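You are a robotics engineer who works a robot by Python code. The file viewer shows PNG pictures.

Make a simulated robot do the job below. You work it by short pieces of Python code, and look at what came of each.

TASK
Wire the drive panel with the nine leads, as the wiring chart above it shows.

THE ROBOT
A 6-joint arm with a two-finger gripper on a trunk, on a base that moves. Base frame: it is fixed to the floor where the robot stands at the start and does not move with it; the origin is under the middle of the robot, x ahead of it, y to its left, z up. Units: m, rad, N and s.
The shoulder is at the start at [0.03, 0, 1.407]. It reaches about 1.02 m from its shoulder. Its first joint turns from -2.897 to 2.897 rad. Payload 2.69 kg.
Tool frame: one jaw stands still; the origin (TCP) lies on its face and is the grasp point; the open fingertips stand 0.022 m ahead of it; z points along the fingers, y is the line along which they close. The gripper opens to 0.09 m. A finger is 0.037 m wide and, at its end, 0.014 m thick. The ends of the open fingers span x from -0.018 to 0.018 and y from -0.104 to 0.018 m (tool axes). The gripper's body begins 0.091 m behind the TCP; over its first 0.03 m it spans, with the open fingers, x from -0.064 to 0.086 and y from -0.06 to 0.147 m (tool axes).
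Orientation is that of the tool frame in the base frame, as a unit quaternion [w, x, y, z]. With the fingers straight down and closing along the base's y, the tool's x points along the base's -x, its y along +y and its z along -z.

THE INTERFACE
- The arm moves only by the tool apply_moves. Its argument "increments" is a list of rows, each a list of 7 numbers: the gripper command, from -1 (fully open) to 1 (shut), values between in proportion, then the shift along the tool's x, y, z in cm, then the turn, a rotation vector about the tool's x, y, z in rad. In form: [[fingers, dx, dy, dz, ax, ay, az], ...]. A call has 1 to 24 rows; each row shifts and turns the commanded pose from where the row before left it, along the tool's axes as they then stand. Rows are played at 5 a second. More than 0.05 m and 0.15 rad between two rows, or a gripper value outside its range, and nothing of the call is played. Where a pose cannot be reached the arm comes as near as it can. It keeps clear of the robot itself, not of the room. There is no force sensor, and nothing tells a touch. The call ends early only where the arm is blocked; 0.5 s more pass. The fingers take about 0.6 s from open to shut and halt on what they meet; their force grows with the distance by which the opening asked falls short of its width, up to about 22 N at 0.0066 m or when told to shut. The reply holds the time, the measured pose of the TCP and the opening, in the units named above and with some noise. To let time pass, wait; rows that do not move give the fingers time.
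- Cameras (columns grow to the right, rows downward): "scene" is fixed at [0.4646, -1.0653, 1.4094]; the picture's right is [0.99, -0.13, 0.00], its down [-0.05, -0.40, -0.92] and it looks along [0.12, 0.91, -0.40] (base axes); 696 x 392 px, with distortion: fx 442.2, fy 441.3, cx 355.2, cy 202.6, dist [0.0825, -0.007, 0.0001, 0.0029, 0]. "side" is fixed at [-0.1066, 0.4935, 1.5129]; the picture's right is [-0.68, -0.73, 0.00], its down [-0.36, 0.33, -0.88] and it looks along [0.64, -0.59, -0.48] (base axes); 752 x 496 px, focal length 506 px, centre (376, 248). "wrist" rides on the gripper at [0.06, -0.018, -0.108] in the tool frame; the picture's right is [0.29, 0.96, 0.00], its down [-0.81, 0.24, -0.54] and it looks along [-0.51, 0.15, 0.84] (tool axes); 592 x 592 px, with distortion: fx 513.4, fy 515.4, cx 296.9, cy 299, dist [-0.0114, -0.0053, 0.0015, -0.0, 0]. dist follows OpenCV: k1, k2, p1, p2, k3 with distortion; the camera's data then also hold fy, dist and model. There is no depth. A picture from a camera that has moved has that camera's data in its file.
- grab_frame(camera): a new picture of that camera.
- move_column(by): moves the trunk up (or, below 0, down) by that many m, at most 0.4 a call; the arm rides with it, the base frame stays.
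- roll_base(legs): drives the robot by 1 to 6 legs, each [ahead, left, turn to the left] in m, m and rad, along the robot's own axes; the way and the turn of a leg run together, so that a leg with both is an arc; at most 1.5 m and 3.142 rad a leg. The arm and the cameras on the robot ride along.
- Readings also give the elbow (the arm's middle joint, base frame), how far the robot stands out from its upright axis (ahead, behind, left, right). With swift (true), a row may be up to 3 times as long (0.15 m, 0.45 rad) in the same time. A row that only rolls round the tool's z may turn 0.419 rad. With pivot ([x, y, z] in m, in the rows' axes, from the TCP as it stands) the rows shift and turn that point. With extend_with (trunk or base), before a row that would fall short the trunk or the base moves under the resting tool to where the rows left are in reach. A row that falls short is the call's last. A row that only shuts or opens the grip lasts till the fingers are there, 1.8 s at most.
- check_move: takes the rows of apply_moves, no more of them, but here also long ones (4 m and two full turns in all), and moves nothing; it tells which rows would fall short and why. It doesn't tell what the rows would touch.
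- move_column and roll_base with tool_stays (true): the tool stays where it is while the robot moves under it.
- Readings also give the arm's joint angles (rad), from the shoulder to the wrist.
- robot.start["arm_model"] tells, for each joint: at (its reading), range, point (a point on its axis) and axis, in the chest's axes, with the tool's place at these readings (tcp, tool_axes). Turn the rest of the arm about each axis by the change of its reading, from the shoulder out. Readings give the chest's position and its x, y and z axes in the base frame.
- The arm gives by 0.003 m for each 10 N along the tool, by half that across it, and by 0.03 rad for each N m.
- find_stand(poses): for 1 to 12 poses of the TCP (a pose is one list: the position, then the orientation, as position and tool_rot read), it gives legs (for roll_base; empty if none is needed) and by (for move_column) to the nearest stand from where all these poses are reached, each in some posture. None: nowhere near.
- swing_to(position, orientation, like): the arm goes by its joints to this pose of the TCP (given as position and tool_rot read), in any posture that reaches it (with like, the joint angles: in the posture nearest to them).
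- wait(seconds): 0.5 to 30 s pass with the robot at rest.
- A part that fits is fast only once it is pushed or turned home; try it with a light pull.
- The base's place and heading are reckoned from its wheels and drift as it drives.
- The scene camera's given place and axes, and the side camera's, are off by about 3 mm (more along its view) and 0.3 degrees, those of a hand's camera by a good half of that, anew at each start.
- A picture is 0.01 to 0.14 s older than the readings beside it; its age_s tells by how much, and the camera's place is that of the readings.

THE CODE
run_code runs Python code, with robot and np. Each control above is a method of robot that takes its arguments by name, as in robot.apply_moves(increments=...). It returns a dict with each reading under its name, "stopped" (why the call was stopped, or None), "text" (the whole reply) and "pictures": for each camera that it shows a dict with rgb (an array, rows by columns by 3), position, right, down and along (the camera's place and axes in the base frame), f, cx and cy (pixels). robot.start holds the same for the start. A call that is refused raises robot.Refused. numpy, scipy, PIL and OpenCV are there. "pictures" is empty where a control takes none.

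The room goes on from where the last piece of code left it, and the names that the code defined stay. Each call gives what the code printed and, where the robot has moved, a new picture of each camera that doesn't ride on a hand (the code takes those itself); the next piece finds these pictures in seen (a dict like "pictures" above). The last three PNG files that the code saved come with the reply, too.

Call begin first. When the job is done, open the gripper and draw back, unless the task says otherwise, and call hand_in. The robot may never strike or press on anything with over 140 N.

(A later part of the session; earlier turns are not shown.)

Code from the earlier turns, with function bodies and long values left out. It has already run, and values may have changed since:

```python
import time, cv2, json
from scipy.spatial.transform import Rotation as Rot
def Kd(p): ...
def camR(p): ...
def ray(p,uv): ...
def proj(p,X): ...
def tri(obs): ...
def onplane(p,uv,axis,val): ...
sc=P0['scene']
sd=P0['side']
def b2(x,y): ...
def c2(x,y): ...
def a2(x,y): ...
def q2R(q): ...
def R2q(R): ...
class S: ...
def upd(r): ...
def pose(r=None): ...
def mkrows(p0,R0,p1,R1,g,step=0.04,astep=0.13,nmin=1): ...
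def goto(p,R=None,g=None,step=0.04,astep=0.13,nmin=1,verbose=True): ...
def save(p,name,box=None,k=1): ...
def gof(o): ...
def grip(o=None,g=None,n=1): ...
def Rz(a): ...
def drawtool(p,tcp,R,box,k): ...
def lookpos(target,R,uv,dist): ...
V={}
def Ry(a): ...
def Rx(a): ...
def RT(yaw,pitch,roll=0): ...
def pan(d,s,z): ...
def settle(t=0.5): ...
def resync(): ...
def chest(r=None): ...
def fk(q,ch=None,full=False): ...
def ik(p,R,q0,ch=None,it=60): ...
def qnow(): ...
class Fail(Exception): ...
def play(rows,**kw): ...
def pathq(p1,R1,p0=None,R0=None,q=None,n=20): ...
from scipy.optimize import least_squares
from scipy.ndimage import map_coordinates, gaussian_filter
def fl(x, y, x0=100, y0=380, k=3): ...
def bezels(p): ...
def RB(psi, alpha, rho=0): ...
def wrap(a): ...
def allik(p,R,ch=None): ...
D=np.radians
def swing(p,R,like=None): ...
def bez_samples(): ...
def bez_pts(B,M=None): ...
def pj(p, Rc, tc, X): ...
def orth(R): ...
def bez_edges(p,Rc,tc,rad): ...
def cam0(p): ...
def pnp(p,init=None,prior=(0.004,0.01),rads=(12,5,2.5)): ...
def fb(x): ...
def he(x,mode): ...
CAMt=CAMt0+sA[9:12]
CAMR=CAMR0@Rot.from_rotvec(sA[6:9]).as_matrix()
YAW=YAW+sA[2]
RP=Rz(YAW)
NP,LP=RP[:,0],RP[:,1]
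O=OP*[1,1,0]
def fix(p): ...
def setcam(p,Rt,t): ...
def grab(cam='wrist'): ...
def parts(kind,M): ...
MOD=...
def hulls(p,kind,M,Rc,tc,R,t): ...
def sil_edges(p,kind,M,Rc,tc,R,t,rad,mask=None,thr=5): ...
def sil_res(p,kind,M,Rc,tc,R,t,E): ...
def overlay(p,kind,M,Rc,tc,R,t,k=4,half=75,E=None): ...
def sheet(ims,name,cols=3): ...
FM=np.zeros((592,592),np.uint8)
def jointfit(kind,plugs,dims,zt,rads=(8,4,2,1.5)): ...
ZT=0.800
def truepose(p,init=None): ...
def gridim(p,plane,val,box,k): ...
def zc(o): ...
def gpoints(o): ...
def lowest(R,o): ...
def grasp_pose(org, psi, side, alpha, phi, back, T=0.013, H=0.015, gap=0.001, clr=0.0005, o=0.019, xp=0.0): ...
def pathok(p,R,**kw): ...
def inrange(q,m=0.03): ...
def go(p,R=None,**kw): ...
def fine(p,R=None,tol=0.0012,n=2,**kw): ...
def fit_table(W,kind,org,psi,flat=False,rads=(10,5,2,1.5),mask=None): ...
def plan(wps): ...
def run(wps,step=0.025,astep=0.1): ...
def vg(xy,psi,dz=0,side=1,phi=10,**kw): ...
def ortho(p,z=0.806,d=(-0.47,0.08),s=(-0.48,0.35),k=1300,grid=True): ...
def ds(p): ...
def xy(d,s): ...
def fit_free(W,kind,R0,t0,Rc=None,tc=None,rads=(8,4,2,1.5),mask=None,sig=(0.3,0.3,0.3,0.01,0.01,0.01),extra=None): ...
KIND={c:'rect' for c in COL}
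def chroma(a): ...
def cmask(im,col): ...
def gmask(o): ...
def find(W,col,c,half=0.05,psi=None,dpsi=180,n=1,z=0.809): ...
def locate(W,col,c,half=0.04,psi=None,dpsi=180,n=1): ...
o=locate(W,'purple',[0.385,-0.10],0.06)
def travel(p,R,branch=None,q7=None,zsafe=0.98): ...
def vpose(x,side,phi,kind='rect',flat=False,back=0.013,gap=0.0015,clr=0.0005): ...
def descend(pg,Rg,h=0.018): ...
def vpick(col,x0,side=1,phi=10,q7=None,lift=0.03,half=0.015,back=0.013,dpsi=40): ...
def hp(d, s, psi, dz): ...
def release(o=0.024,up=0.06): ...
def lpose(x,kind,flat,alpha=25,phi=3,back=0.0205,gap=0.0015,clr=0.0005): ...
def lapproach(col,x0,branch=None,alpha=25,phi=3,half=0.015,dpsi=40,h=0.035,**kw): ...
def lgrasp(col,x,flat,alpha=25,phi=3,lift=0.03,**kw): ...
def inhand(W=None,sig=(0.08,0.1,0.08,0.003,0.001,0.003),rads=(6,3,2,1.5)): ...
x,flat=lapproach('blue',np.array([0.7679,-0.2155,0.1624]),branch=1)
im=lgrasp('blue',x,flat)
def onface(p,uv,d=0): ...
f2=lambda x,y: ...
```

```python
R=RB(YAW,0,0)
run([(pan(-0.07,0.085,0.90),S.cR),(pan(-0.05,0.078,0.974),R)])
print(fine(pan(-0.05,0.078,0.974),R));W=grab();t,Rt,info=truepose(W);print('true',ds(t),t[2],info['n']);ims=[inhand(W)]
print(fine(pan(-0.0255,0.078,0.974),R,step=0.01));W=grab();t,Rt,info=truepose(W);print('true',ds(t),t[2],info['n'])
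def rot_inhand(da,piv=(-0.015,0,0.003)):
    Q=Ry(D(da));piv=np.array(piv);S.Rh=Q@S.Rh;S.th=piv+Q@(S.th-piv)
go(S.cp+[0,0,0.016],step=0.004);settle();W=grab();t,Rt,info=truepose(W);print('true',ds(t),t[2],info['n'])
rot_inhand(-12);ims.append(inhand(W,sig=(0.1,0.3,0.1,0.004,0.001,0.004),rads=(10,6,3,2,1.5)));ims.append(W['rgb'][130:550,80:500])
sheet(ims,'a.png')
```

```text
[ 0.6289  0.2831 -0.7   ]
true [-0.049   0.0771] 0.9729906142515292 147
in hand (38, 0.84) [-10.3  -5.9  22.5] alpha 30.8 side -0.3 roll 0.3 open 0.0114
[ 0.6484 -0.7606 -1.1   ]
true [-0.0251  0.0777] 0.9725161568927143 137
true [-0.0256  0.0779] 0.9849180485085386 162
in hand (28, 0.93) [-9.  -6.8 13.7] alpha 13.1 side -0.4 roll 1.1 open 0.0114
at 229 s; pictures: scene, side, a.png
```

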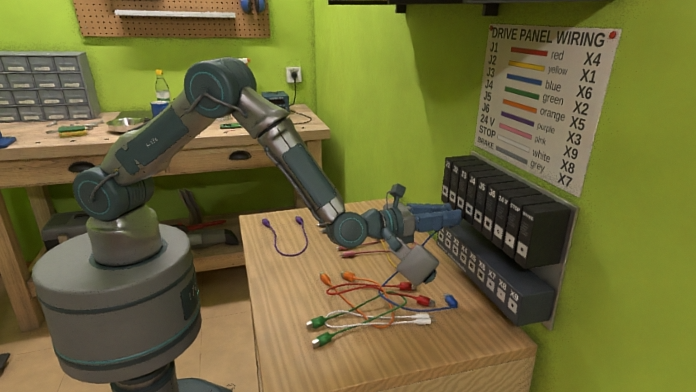

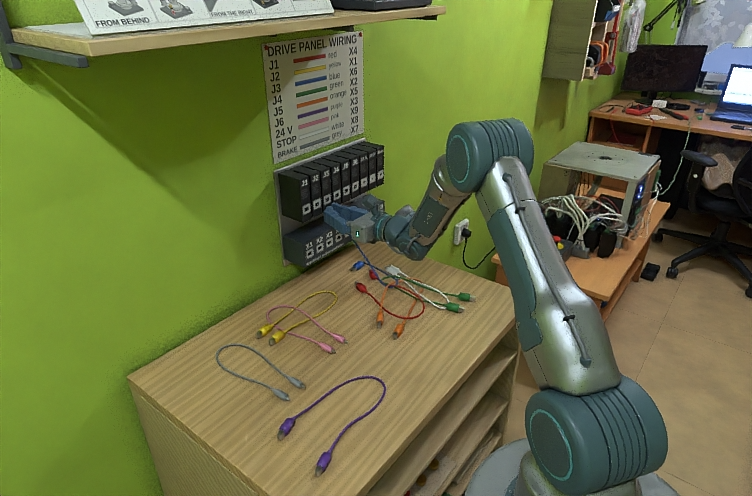

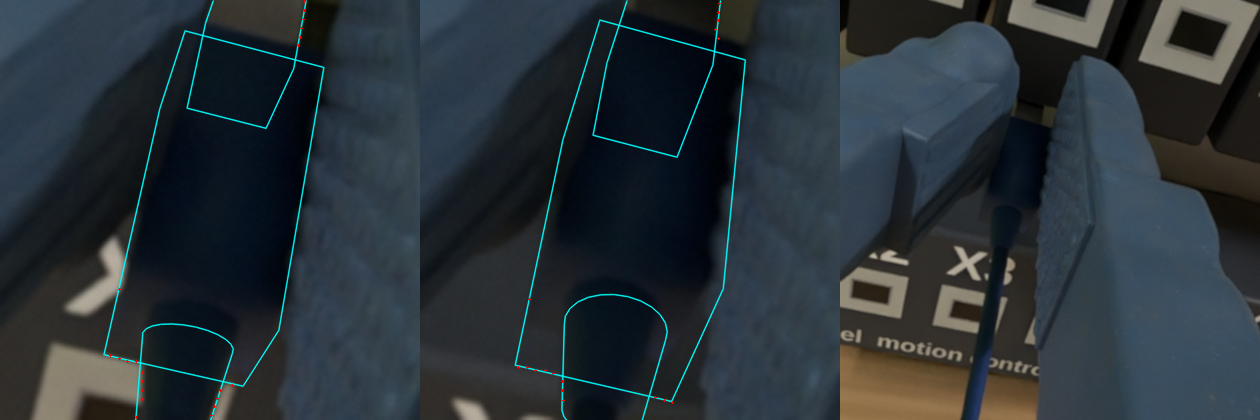

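```python
def gam(im,g=0.55): return (255*(np.clip(im,0,255)/255.)**g).astype(np.uint8)
Wa=W
go(S.cp-[0,0,0.016],step=0.004);settle();go(S.cp-0.025*NP);settle();Wb=grab();t,Rt,info=truepose(Wb);print('true',ds(t),t[2],info['n'])
cr=lambda w:cv2.resize(gam(w['rgb'])[180:420,170:320],None,fx=4,fy=4,interpolation=cv2.INTER_CUBIC)
sheet([cr(Wa),cr(Wb)],'a.png')
```

```text
true [-0.0512  0.0807] 0.9739233264338789 149
at 233 s; pictures: scene, side, a.png
```

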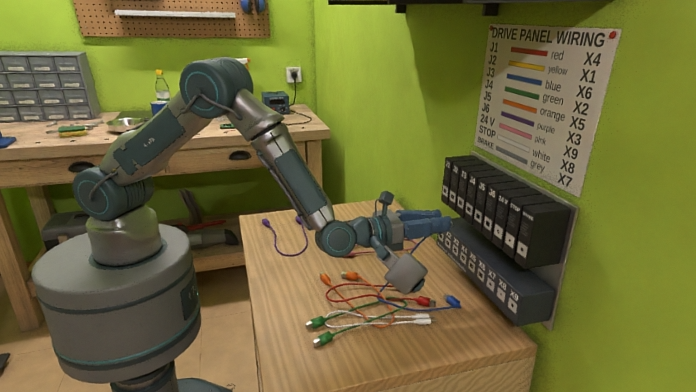

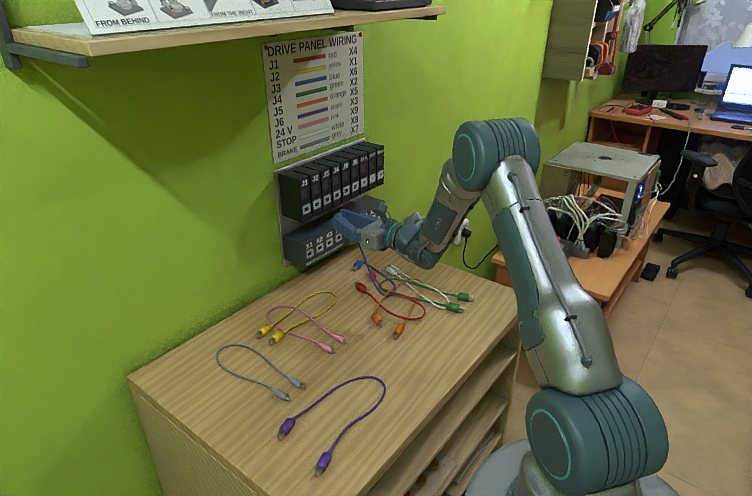

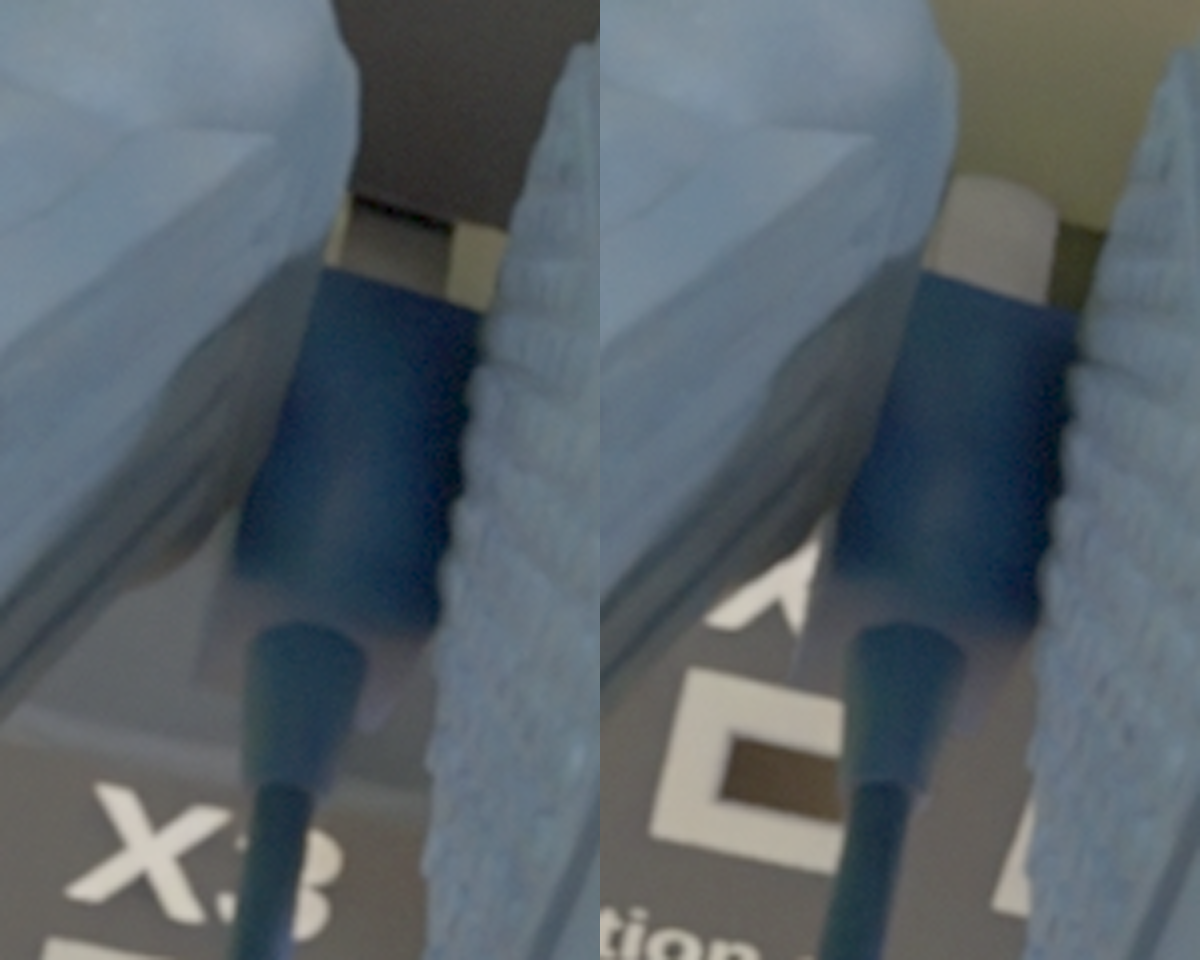

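```python
def sil_edges(p,kind,M,Rc,tc,R,t,rad,mask=None,thr=3.0):
    Hs=hulls(p,kind,M,Rc,tc,R,t)
    if 'gm' not in p: p['gm']=gaussian_filter(255*(p['rgb'].astype(np.float32)/255)**0.65,(0.7,0.7,0))
    im=p['gm'];Hh,Ww=im.shape[:2];cx=(R.T@(tc-t))[0]
    occ={0:([1] if cx>0 else [])+([2] if cx<-M['L'] else []),1:[0] if cx<=0 else [],2:[0] if cx>=-M['L'] else []}
    polys=[u[h].astype(np.float32) for u,h in Hs];S_=[]
    for k,(u,h) in enumerate(Hs):
        c=u[h].mean(0);acc=1.0
        for a,b in zip(h,np.roll(h,-1)):
            d=u[b]-u[a];l=np.linalg.norm(d)
            if l<1e-6: continue
            n=np.array([d[1],-d[0]])/l;n*=np.sign(n@(u[a]-c))
            while acc<l:
                f=acc/l;acc+=2.5;q=u[a]+f*d
                if not(rad+2<q[0]<Ww-rad-3 and rad+2<q[1]<Hh-rad-3): continue
                if mask is not None and mask[int(q[1]+.5),int(q[0]+.5)]: continue
                if any(cv2.pointPolygonTest(polys[j],(float(q[0]),float(q[1])),True)>-1.0 for j in occ[k]): continue
                if k==2 and (cv2.pointPolygonTest(polys[0],(float(q[0]),float(q[1])),True)>0 or (a>=24 and b>=24)): continue
                S_.append((k,a,b,f,*n,*q))
            acc-=l
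    S_=np.array(S_).reshape(-1,8);ts=np.arange(-rad-1,rad+1.01,0.25)
    P=S_[:,None,6:8]+ts[None,:,None]*S_[:,None,4:6]
    pr=np.stack([map_coordinates(im[...,c_],[P[...,1],P[...,0]],order=1) for c_ in range(3)],-1)
    G=np.linalg.norm(pr[:,8:]-pr[:,:-8],axis=2)/2;w=np.exp(-0.5*(ts[4:-4]/(rad*0.9))**2);out=[]
    if mask is not None: G=G*(1-map_coordinates(mask,[P[:,4:-4,1],P[:,4:-4,0]],order=0))
    for e,g in zip(S_,G):
        pk=np.where((g[1:-1]>=g[:-2])&(g[1:-1]>g[2:])&(g[1:-1]>thr)&(g[:-2]>0)&(g[2:]>0))[0]+1
        if not len(pk): continue
        i=pk[(np.sqrt(g[pk])*w[pk]).argmax()];o=0.5*(g[i-1]-g[i+1])/(g[i-1]-2*g[i]+g[i+1]-1e-9)
        out.append((*e[:6],*(e[6:8]+(ts[4+i]+0.25*o)*e[4:6])))
    S.nsamp=len(S_)
    return np.array(out).reshape(-1,8)
_ov=overlay
def overlay(p,kind,M,Rc,tc,R,t,k=4,half=75,E=None):
    q=dict(p);q['rgb']=gam(p['rgb'],0.65);return _ov(q,kind,M,Rc,tc,R,t,k,half,E)
def fit_table(W,kind,org,psi,flat=False,rads=(8,6,4,3,2,1.5),mask=None):
    M=MOD[kind];Rr=Rx(np.pi/2) if flat else np.eye(3);h=(M['T'] if (flat or kind!='rect') else M['W'])/2
    x=np.array([org[0],org[1],psi]);Rc,tc=camR(W),W['position'];mask=gmask(W['opening']) if mask is None else mask
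    un=lambda x:(W,kind,M,Rc,tc,Rz(x[2])@Rr,np.r_[x[:2],ZT+h])
    for rad in (8,6,4,3,2,1.5):
        E=sil_edges(*un(x),rad,mask)
        s=least_squares(lambda y:np.r_[sil_res(*un(y),E),(y-x)/[0.01,0.01,0.3]],x,loss='cauchy',f_scale=max(0.4,rad/3),x_scale=[1e-3,1e-3,0.03]);x=s.x
    r=s.fun[:-3];n=int((np.abs(r)<0.7).sum())
    return x,(n,round(n/max(S.nsamp,1),2)),overlay(*un(x),k=2,half=100,E=E)
def fit_free(W,kind,R0,t0,Rc=None,tc=None,rads=(8,5,3,2,1.5),mask=None,sig=(0.3,0.3,0.3,0.01,0.01,0.01),extra=None,x0=None):
    M=MOD[kind];Rc=camR(W) if Rc is None else Rc;tc=W['position'] if tc is None else tc;x=np.zeros(6) if x0 is None else x0
    un=lambda x:(W,kind,M,Rc,tc,R0@Rot.from_rotvec(x[:3]).as_matrix(),t0+x[3:])
    for rad in rads:
        E=sil_edges(*un(x),rad,FM if mask is None else mask);fs=max(0.4,rad/3)
        def f(y):
            r=sil_res(*un(y),E);r=np.sign(r)*fs*np.sqrt(np.log1p((r/fs)**2))
            return np.r_[r,max(0.6,rad/3)*y/np.array(sig),[] if extra is None else extra(*un(y)[5:])]
        s=least_squares(f,x,x_scale=[.03]*3+[1e-3]*3,max_nfev=25);x=s.x
    r=sil_res(*un(x),E);n=int((np.abs(r)<0.7).sum())
    return un(x)[5],un(x)[6],(n,round(n/max(S.nsamp,1),2)),overlay(*un(x),k=2,half=105,E=E)
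def hand_from(al,x,z,y=-0.006,flat=False):
    return RB(0,D(al),0).T@(Rx(np.pi/2) if flat else np.eye(3)),np.array([x/1000,y,z/1000])
ims=[]
for w in (Wb,Wa):
  for al,x_,z_ in [(27,-10,24),(20,-12,24),(12,-14,24)]:
    Rh,th,qq,im=fit_free(w,'rect',*hand_from(al,x_,z_),CAMR,CAMt,sig=(0.05,0.3,0.05,0.006,0.0007,0.006),mask=gmask(w['opening']))
    print(qq,(th*1000).round(1),np.degrees(np.arctan2(Rh[0,0],Rh[2,0])).round(1),np.degrees(Rh[1]).round(1));ims.append(im)
sheet(ims,'a.png')
```

```text
(49, 0.71) [-12.6  -6.   24.2] 19.3 [  0.5 -57.3   0.9]
(51, 0.75) [-12.6  -6.   24.2] 19.3 [  0.5 -57.3   1. ]
(51, 0.75) [-12.6  -6.   24.2] 19.3 [  0.5 -57.3   1. ]
(43, 0.65) [-12.   -6.2  23.6] 18.3 [  0.2 -57.3   1.9]
(45, 0.78) [-10.9  -6.2  19.4] 7.9 [  1.7 -57.3  -0.7]
(45, 0.78) [-10.9  -6.2  19.5] 7.9 [  1.7 -57.3  -0.6]
at 233 s; pictures: a.png
```

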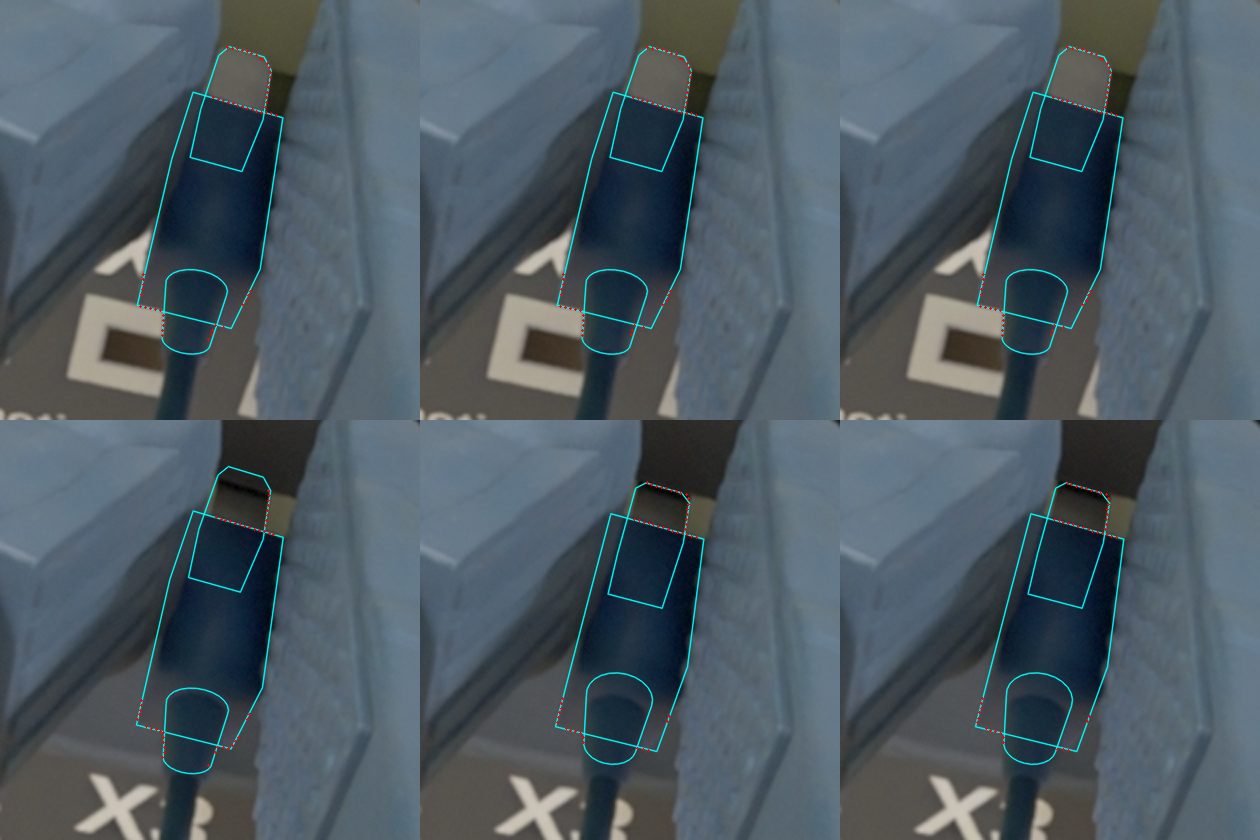

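```python
def inhand(W=None,sig=(0.05,0.2,0.05,0.005,0.0007,0.005),starts=(0,),quiet=False):
    W=W or grab();S.W=W;res=[]
    if S.kind!='rect': sig=(1e-3,)+tuple(sig[1:])
    for da in starts:
        Q=Ry(D(da));piv=np.array([-0.015,0,0.003])
        res.append(fit_free(W,S.kind,Q@S.Rh,piv+Q@(S.th-piv),CAMR,CAMt,sig=sig,mask=gmask(W['opening'])))
    Rh,th,qq,im=max(res,key=lambda r:r[2][0])
    print('in hand',qq,(th*1000).round(1),'alpha %.1f'%np.degrees(np.arctan2(Rh[0,0],Rh[2,0])),'side %.1f'%np.degrees(np.arcsin(Rh[1,0])),'roll %.1f'%np.degrees(np.arcsin(min(Rh[1,1:],key=abs))),'open',W['opening'])
    S.Rh,S.th=Rh,th;S.imh=im
    return im
S.Rh,S.th=hand_from(19.3,-12.6,24.2)
print(fine(pan(-0.05,0.078,0.978),R),fine(pan(-0.0255,0.078,0.978),R,step=0.01))
c0_=S.cp.copy()
for dz in (0.008,0.012,0.016,0.020,0.023):
    go(c0_+[0,0,dz],step=0.002);settle();print(dz,ds(pose()[0]).round(4),pose()[0][2],(Rot.from_matrix(pose()[1]@R.T).as_rotvec()@RP*1000).round(0),S.last['opening'])
W=grab();t,Rt,info=truepose(W);print('true',ds(t),t[2],info['n'],(Rot.from_matrix(Rt@R.T).as_rotvec()@RP*1000).round(0));Wa=W
go(S.cp-[0,0,0.012],step=0.004);go(S.cp-0.025*NP);settle()
rot_inhand(-20);im=inhand(starts=(-8,0,8));sheet([im,gam(Wa['rgb'])[130:550,80:500]],'a.png')
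```

```text
[ 0.3289 -0.3169 -0.6   ] [ 0.6484  0.9394 -0.2   ]
0.008 [-0.0248  0.0759] 0.9851 [ 1. -0.  1.] 0.0114
0.012 [-0.026   0.0769] 0.9888 [-2.  7.  3.] 0.0114
0.016 [-0.0254  0.0765] 0.9928 [-1.  3.  1.] 0.0114
0.02 [-0.0258  0.0768] 0.997 [-1.  3.  1.] 0.0113
0.023 [-0.0247  0.0771] 1.0013 [-0. -1.  3.] 0.0109
true [-0.0244  0.0765] 1.0007763675761794 156 [0. 2. 1.]
in hand (23, 0.35) [-17.1  -6.6  27.2] alpha 17.3 side -1.0 roll 1.8 open 0.0109
at 247 s; pictures: scene, side, a.png
```

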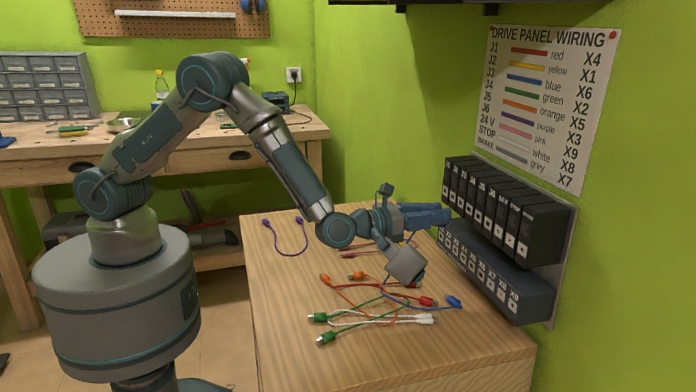

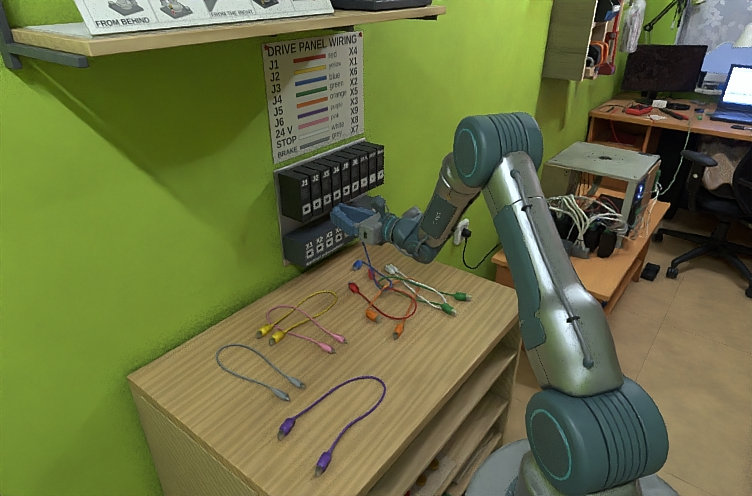

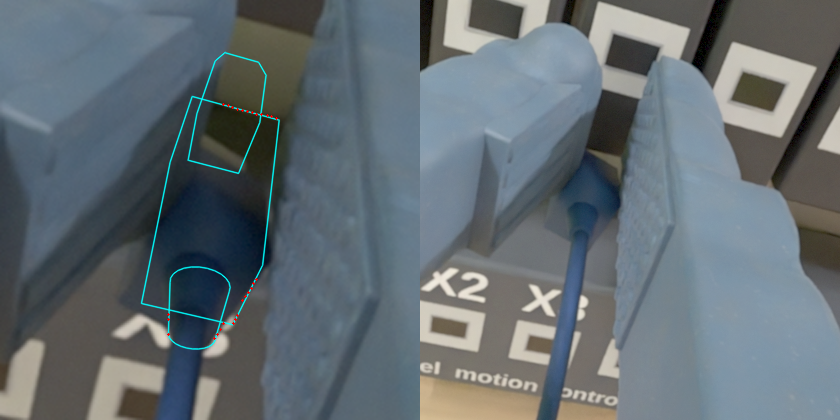

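```python
cr=lambda w:cv2.resize(gam(w['rgb'])[220:420,170:320],None,fx=4,fy=4,interpolation=cv2.INTER_CUBIC)
sheet([cr(Wa),cr(S.W)],'a.png')
A=grab('scene');u=proj(A,A['tcp']);save(gam(A['rgb']),'b.png',(u[0]-60,u[1]-40,u[0]+30,u[1]+60),8)
```

```text
at 247 s; pictures: a.png, b.png
```

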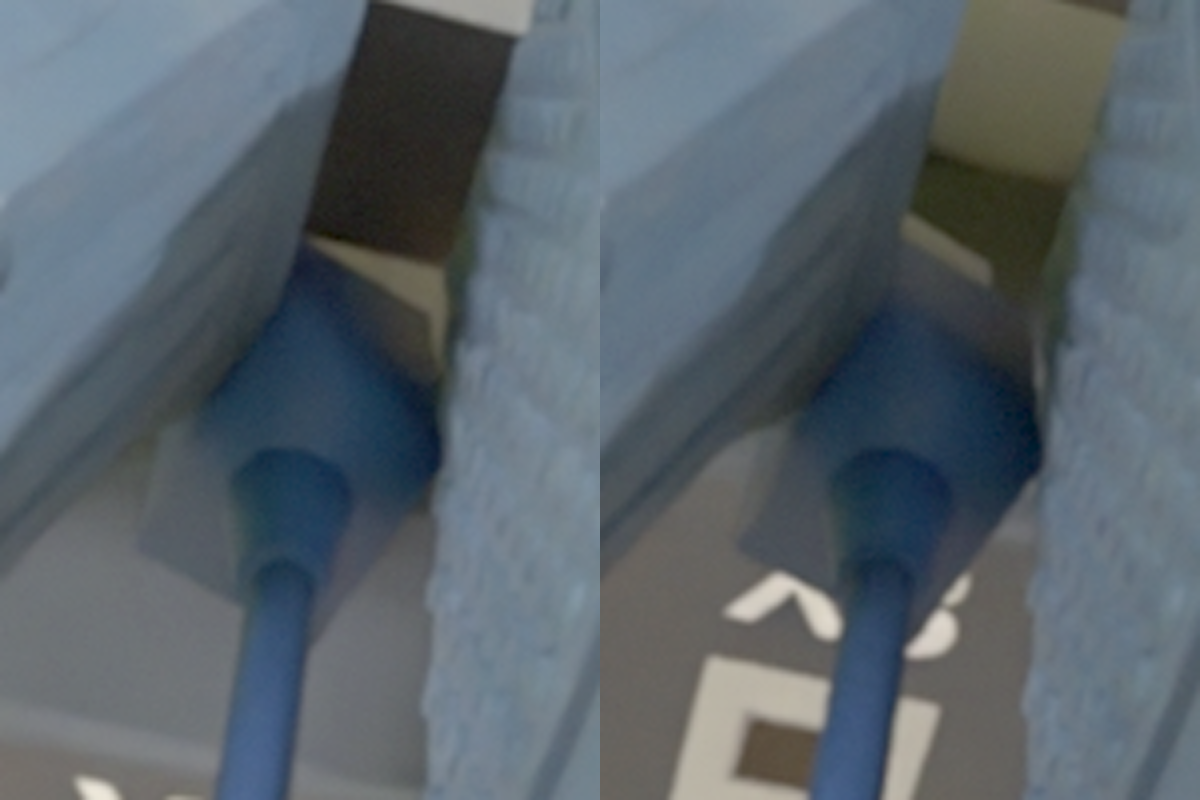

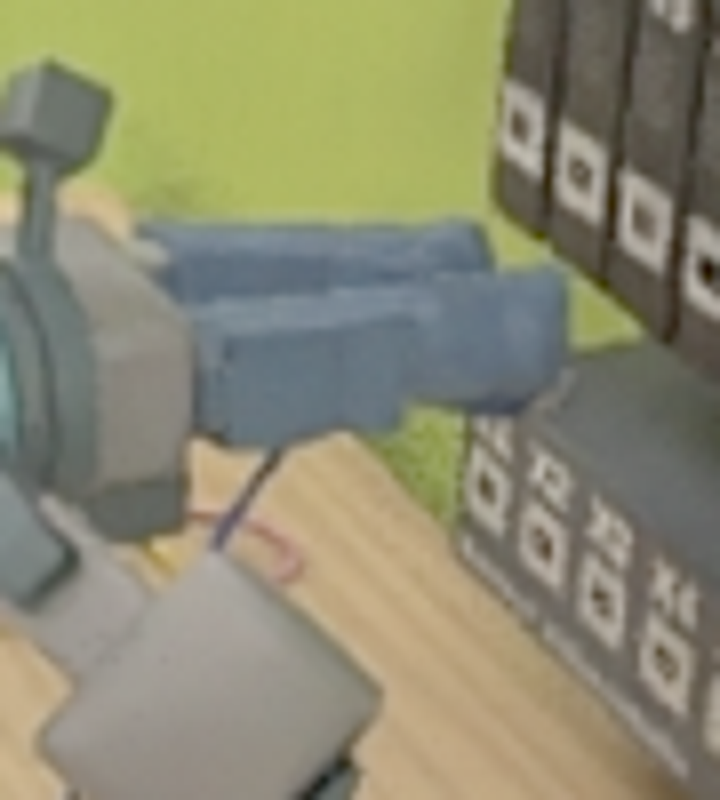

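```python
W=S.W;res=[]
for al in (-25,-10):
  for ro in (-25,25):
    for sd_ in (-10,10):
      for x_ in (-22,-28):
        R0,t0=hand_from(al,x_,24,-0.008);R0=R0@Rz(D(sd_))@Rx(D(ro))
        res.append(fit_free(W,'rect',R0,t0,CAMR,CAMt,sig=(0.3,0.3,0.3,0.006,0.003,0.004),mask=gmask(W['opening']),rads=(12,8,5,3,2,1.5)))
res.sort(key=lambda r:-r[2][0])
for Rh,th,qq,im in res[:3]: print(qq,(th*1000).round(1),np.degrees(np.arctan2(Rh[0,0],Rh[2,0])).round(1),np.degrees(np.arcsin(Rh[1])).round(1))
sheet([r[3] for r in res[:3]],'a.png')
```

```text
(32, 0.52) [-23.9  -7.4  19.9] -10.7 [ -3.2 -69.9  19.8]
(26, 0.38) [-24.4  -7.6  21. ] -17.0 [ 16.6 -67.9  14.2]
(26, 0.34) [-25.3  -8.   23.8] -10.4 [  4.  -47.1  42.7]
at 247 s; pictures: a.png
```

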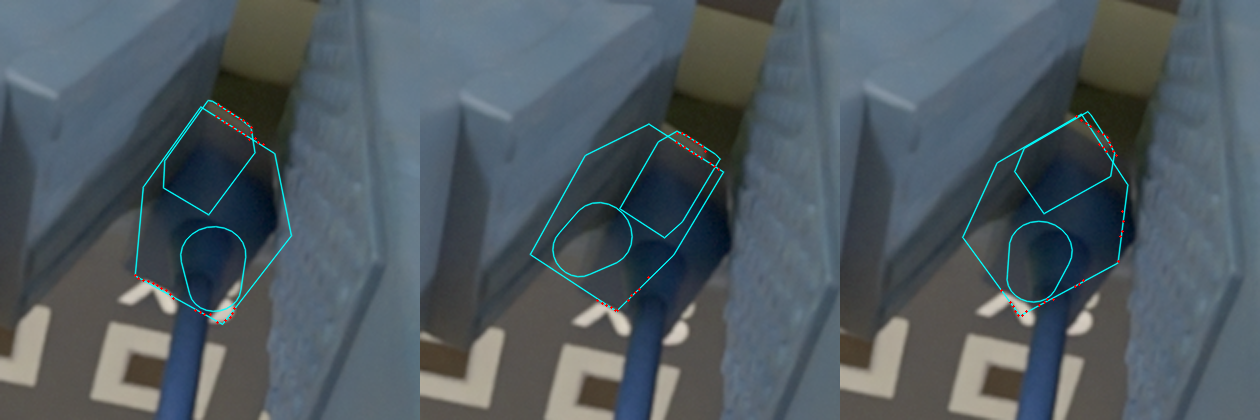

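```python
wps=[(pan(-0.10,0.06,1.0),RB(D(20),D(15),0)),(pan(-0.2,0.04,1.08),RB(D(40),D(40),0)),(pan(-0.22,0.04,1.17),RB(D(50),D(50),0))]
print(plan(wps));run(wps,step=0.015);settle();print(S.last['opening'])
A=grab('scene');B=grab('side');sheet([cv2.resize(A['rgb'][120:392,240:500],None,fx=3,fy=3,interpolation=cv2.INTER_CUBIC),cv2.resize(B['rgb'][110:382,260:520],None,fx=3,fy=3,interpolation=cv2.INTER_CUBIC)],'a.png')
```

```text
(True, array([0.6045, 0.3833, 0.    , 1.3378, 0.709 , 1.3953, 1.5442]))
0.0109
at 253 s; pictures: scene, side, a.png
```

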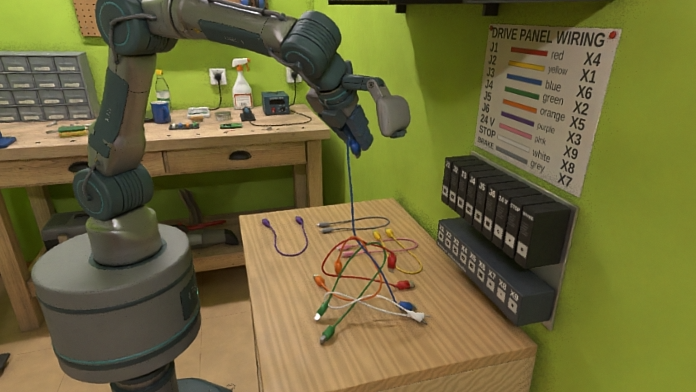

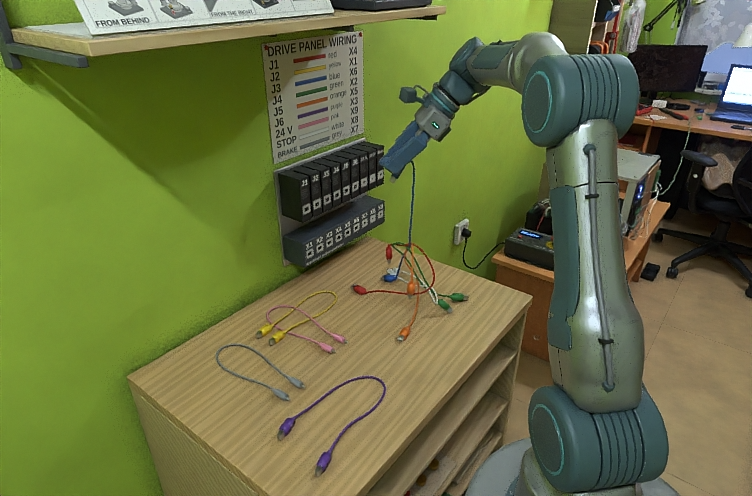

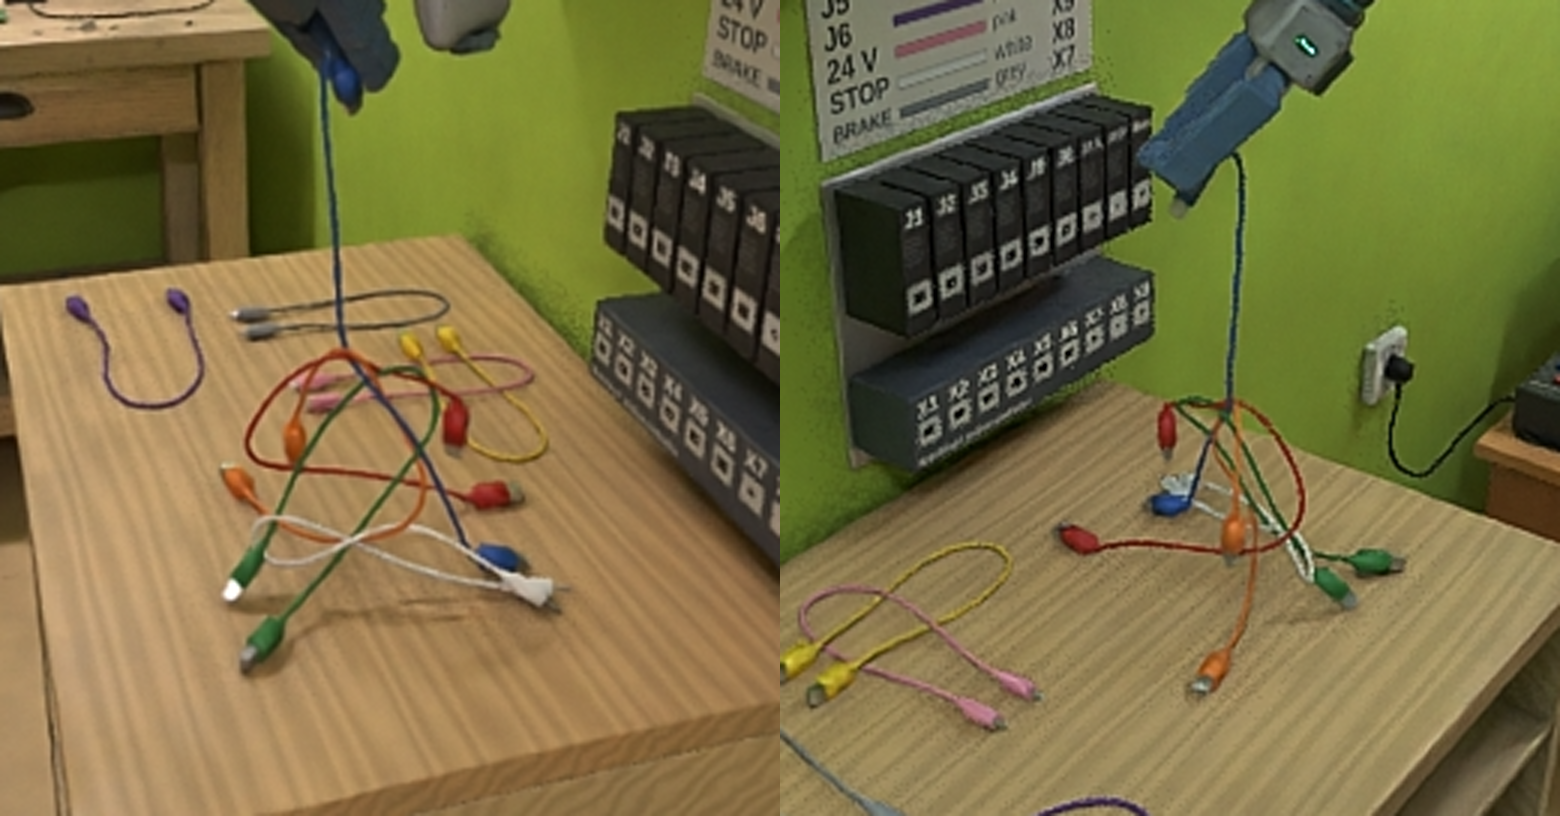

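```python
b=onface(sd,(12,29),0.075);print(b);X=onplane(sd,(89,41),2,b[2]);print(ds(X),ds(onplane(sd,(446,8),2,b[2])))
def both(b1=(240,100,500,392),b2=(260,90,520,382),k=2.4):
    A=grab('scene');B=grab('side');S.A,S.B=A,B
    sheet([cv2.resize(A['rgb'][b1[1]:b1[3],b1[0]:b1[2]],None,fx=k,fy=k,interpolation=cv2.INTER_CUBIC),cv2.resize(B['rgb'][b2[1]:b2[3],b2[0]:b2[2]],None,fx=k,fy=k,interpolation=cv2.INTER_CUBIC)],'a.png')
def jiggle(v,n=4):
    v=S.cR.T@np.array(v)*100;rows=[]
    for i in range(n): rows+=[[S.g,*map(float,v),0,0,0],[S.g,*map(float,-v),0,0,0]]
    play(rows)
run([(pan(-0.24,0.02,1.22),RB(D(55),D(40),0))],step=0.015);jiggle([0,0,0.025],4);settle();print(S.last['opening']);both()
```

```text
[ 0.075  -0.4672  1.4385]
[-0.1446 -0.4653] [-0.1815  0.277 ]
0.0109
at 258 s; pictures: scene, side, a.png
```

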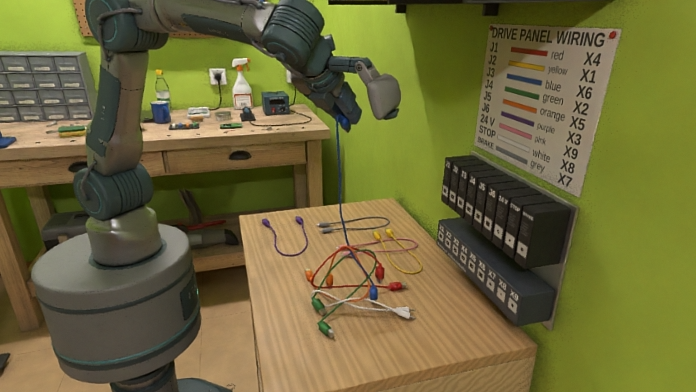

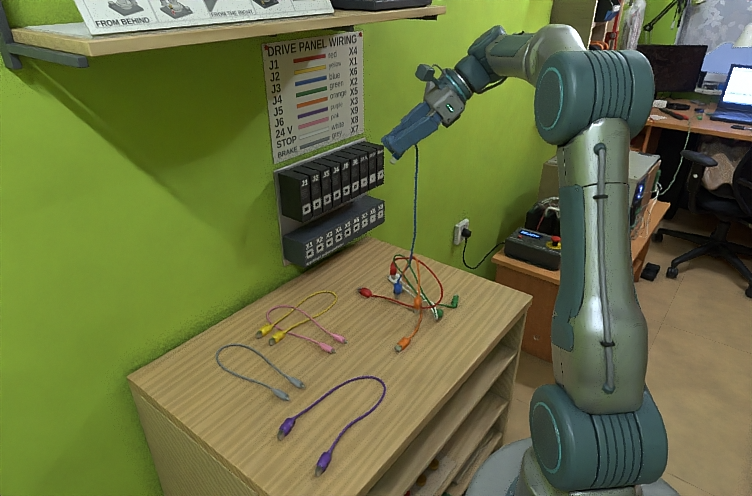

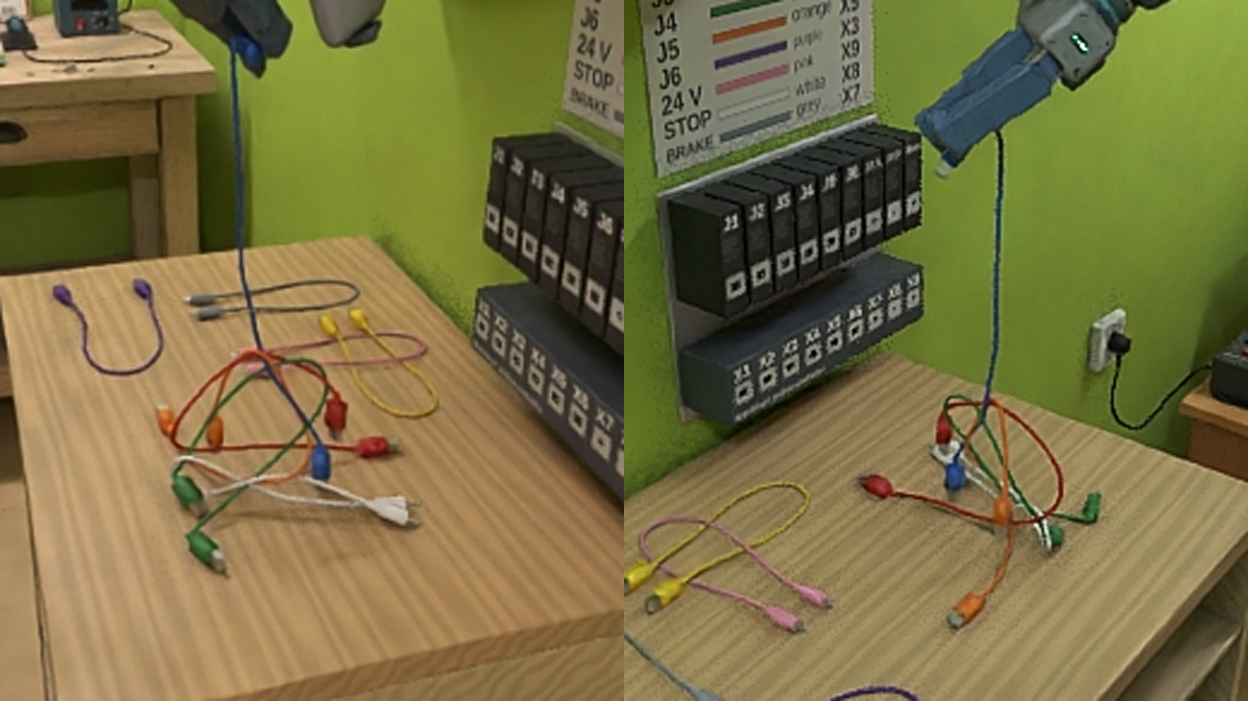

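```python
run([(pan(-0.25,0.02,1.28),RB(D(60),D(35),0))],step=0.015);jiggle([0,0,0.025],6);settle();print(S.last['opening']);both()
```

```text
0.0109
at 268 s; pictures: scene, side, a.png
```

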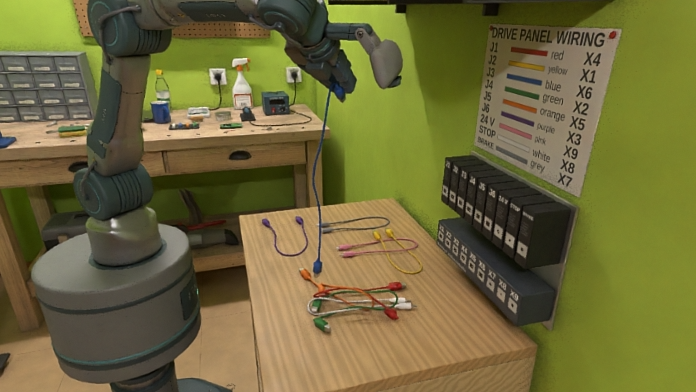

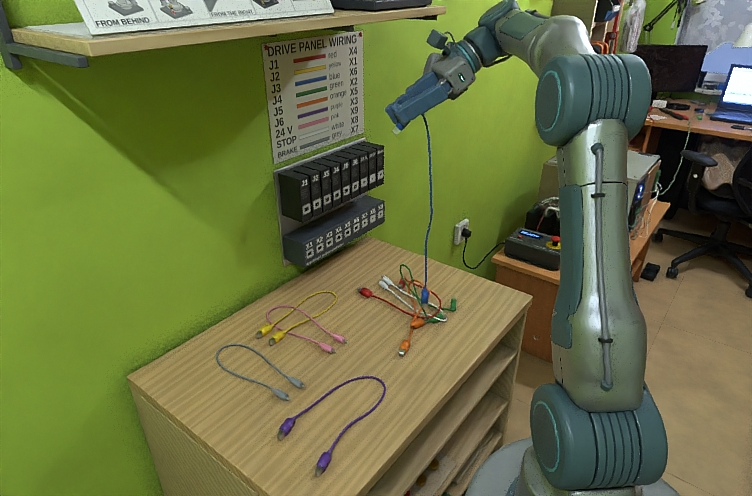

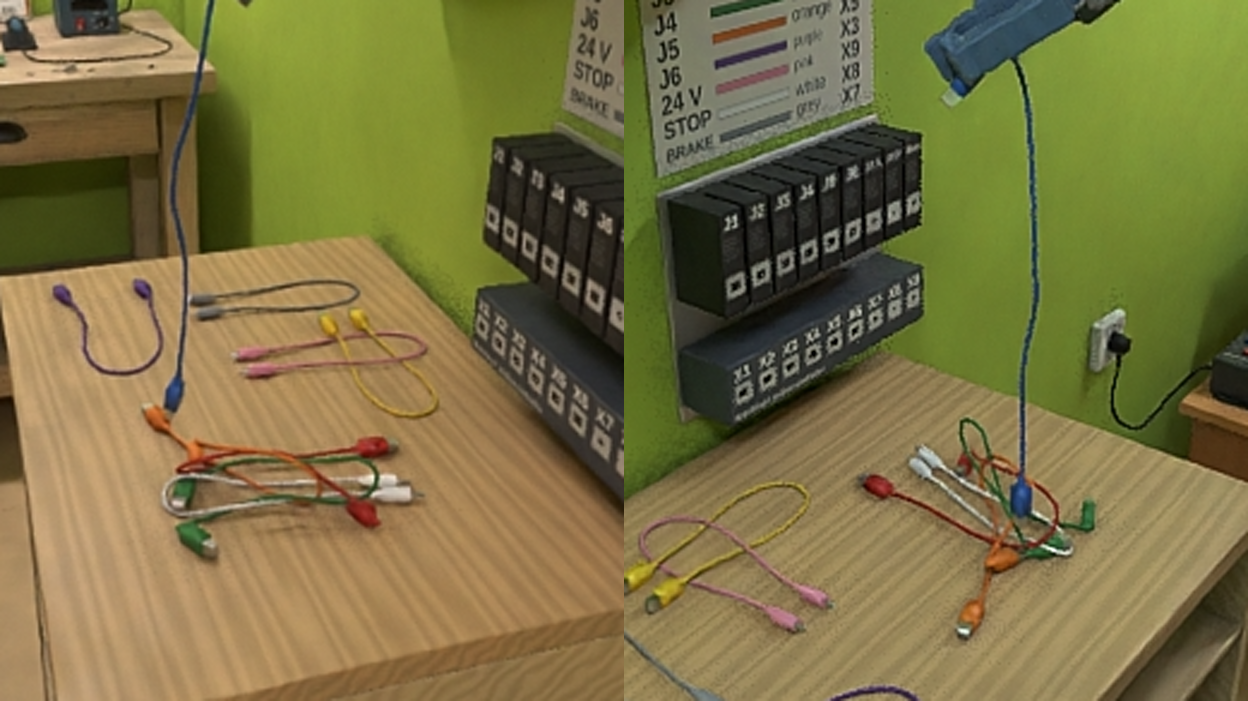

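```python
R=RB(YAW,0,0)
wps=[(pan(-0.12,0.10,1.28),RB(D(35),D(15),0)),(pan(-0.05,0.10,1.2),RB(D(15),D(3),0)),(pan(-0.04,0.078,1.137),R)]
print(plan(wps));run(wps,step=0.015);settle();W=grab();t,Rt,info=truepose(W);print('true',ds(t),t[2],info['n'],ds(pose()[0]),pose()[0][2])
print(fine(pan(0.012,0.078,1.137),R,step=0.01));W0=grab();c0_=S.cp.copy();z0=pose()[0][2]
for dz in np.arange(0.006,0.031,0.002):
    go(c0_-[0,0,dz],step=0.002);settle();lag=pose()[0][2]-(z0-dz)
    print(round(dz,3),ds(pose()[0]).round(4),pose()[0][2],'lag',round(lag*1000,1),(Rot.from_matrix(pose()[1]@R.T).as_rotvec()@RP*1000).round(0),S.last['opening'])
    if lag>0.0038: break
W1=grab();go(S.cp+[0,0,0.015],step=0.004);settle();W2=grab()
sheet([cv2.resize(gam(w['rgb'])[130:430,130:370],None,fx=2,fy=2) for w in (W0,W1,W2)],'a.png')
```

```text
(True, array([0.4518, 0.5541, 0.    , 1.663 , 2.279 , 0.8603, 0.6519]))
true [-0.0374  0.076 ] 1.1349454954273275 77 [-0.0383  0.0765] 1.1359
[-0.0626 -0.5968  0.    ]
0.006 [0.0123 0.0789] 1.1309 lag -0.1 [-1.  2.  7.] 0.0109
0.008 [0.0128 0.0786] 1.1296 lag 0.6 [-3.  2.  5.] 0.0109
0.01 [0.0129 0.0798] 1.1261 lag -0.9 [-3.  3.  2.] 0.0109
0.012 [0.0115 0.0805] 1.1265 lag 1.5 [-3.  2.  5.] 0.0109
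0.014 [0.0116 0.0806] 1.1263 lag 3.3 [-3. -1.  5.] 0.0109
0.016 [0.0116 0.079 ] 1.1253 lag 4.3 [-3. -3.  2.] 0.0109
at 289 s; pictures: scene, side, a.png
```

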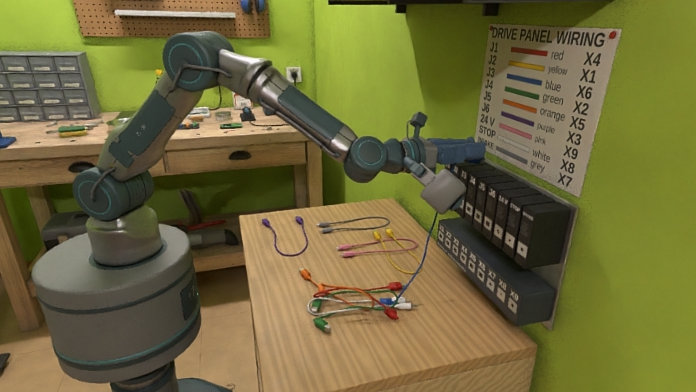

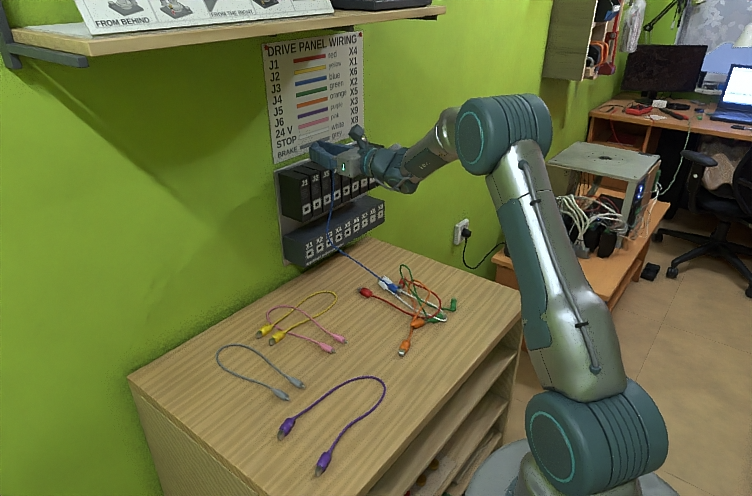

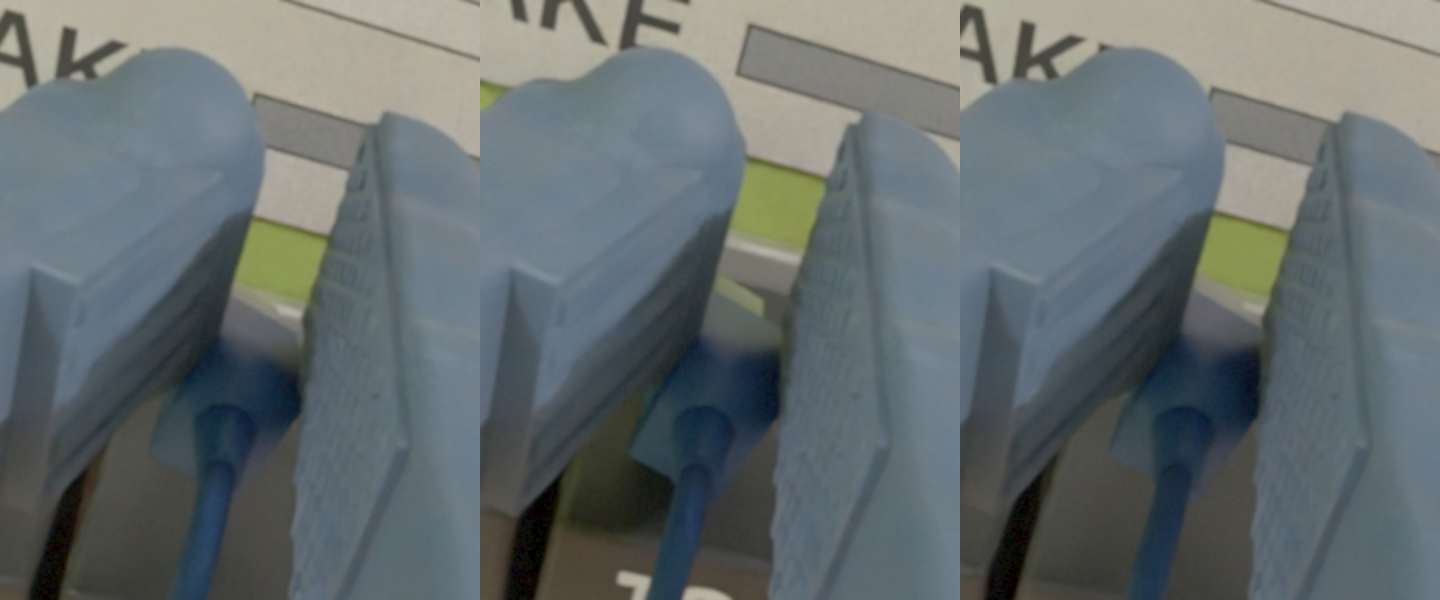

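```python
print(grip(0.0095,n=3));W0=grab();c1_=S.cp.copy()
for dz in np.arange(0.012,0.031,0.002):
    go(c0_-[0,0,dz],step=0.003);settle();lag=pose()[0][2]-(z0-dz)
    print(round(dz,3),ds(pose()[0]).round(4),pose()[0][2],'lag',round(lag*1000,1),(Rot.from_matrix(pose()[1]@R.T).as_rotvec()@RP*1000).round(0),S.last['opening'])
    if lag>0.0045: break
W1=grab();print(grip(g=1,n=2));go(S.cp+[0,0,0.015],step=0.004);settle();W2=grab()
sheet([cv2.resize(gam(w['rgb'])[130:430,130:370],None,fx=2,fy=2) for w in (W0,W1,W2)],'a.png')
```

```text
0.0114
0.012 [0.012  0.0784] 1.1249 lag -0.1 [-1.  3.  4.] 0.0114
0.014 [0.0115 0.0793] 1.1231 lag 0.1 [0. 1. 5.] 0.0096
0.016 [0.0131 0.0798] 1.1238 lag 2.8 [0. 0. 2.] 0.0096
0.018 [0.0128 0.0795] 1.1235 lag 4.5 [-2. -6.  4.] 0.01
0.02 [0.0129 0.0797] 1.1233 lag 6.3 [-0. -3.  2.] 0.01
0.0084
at 298 s; pictures: scene, side, a.png
```

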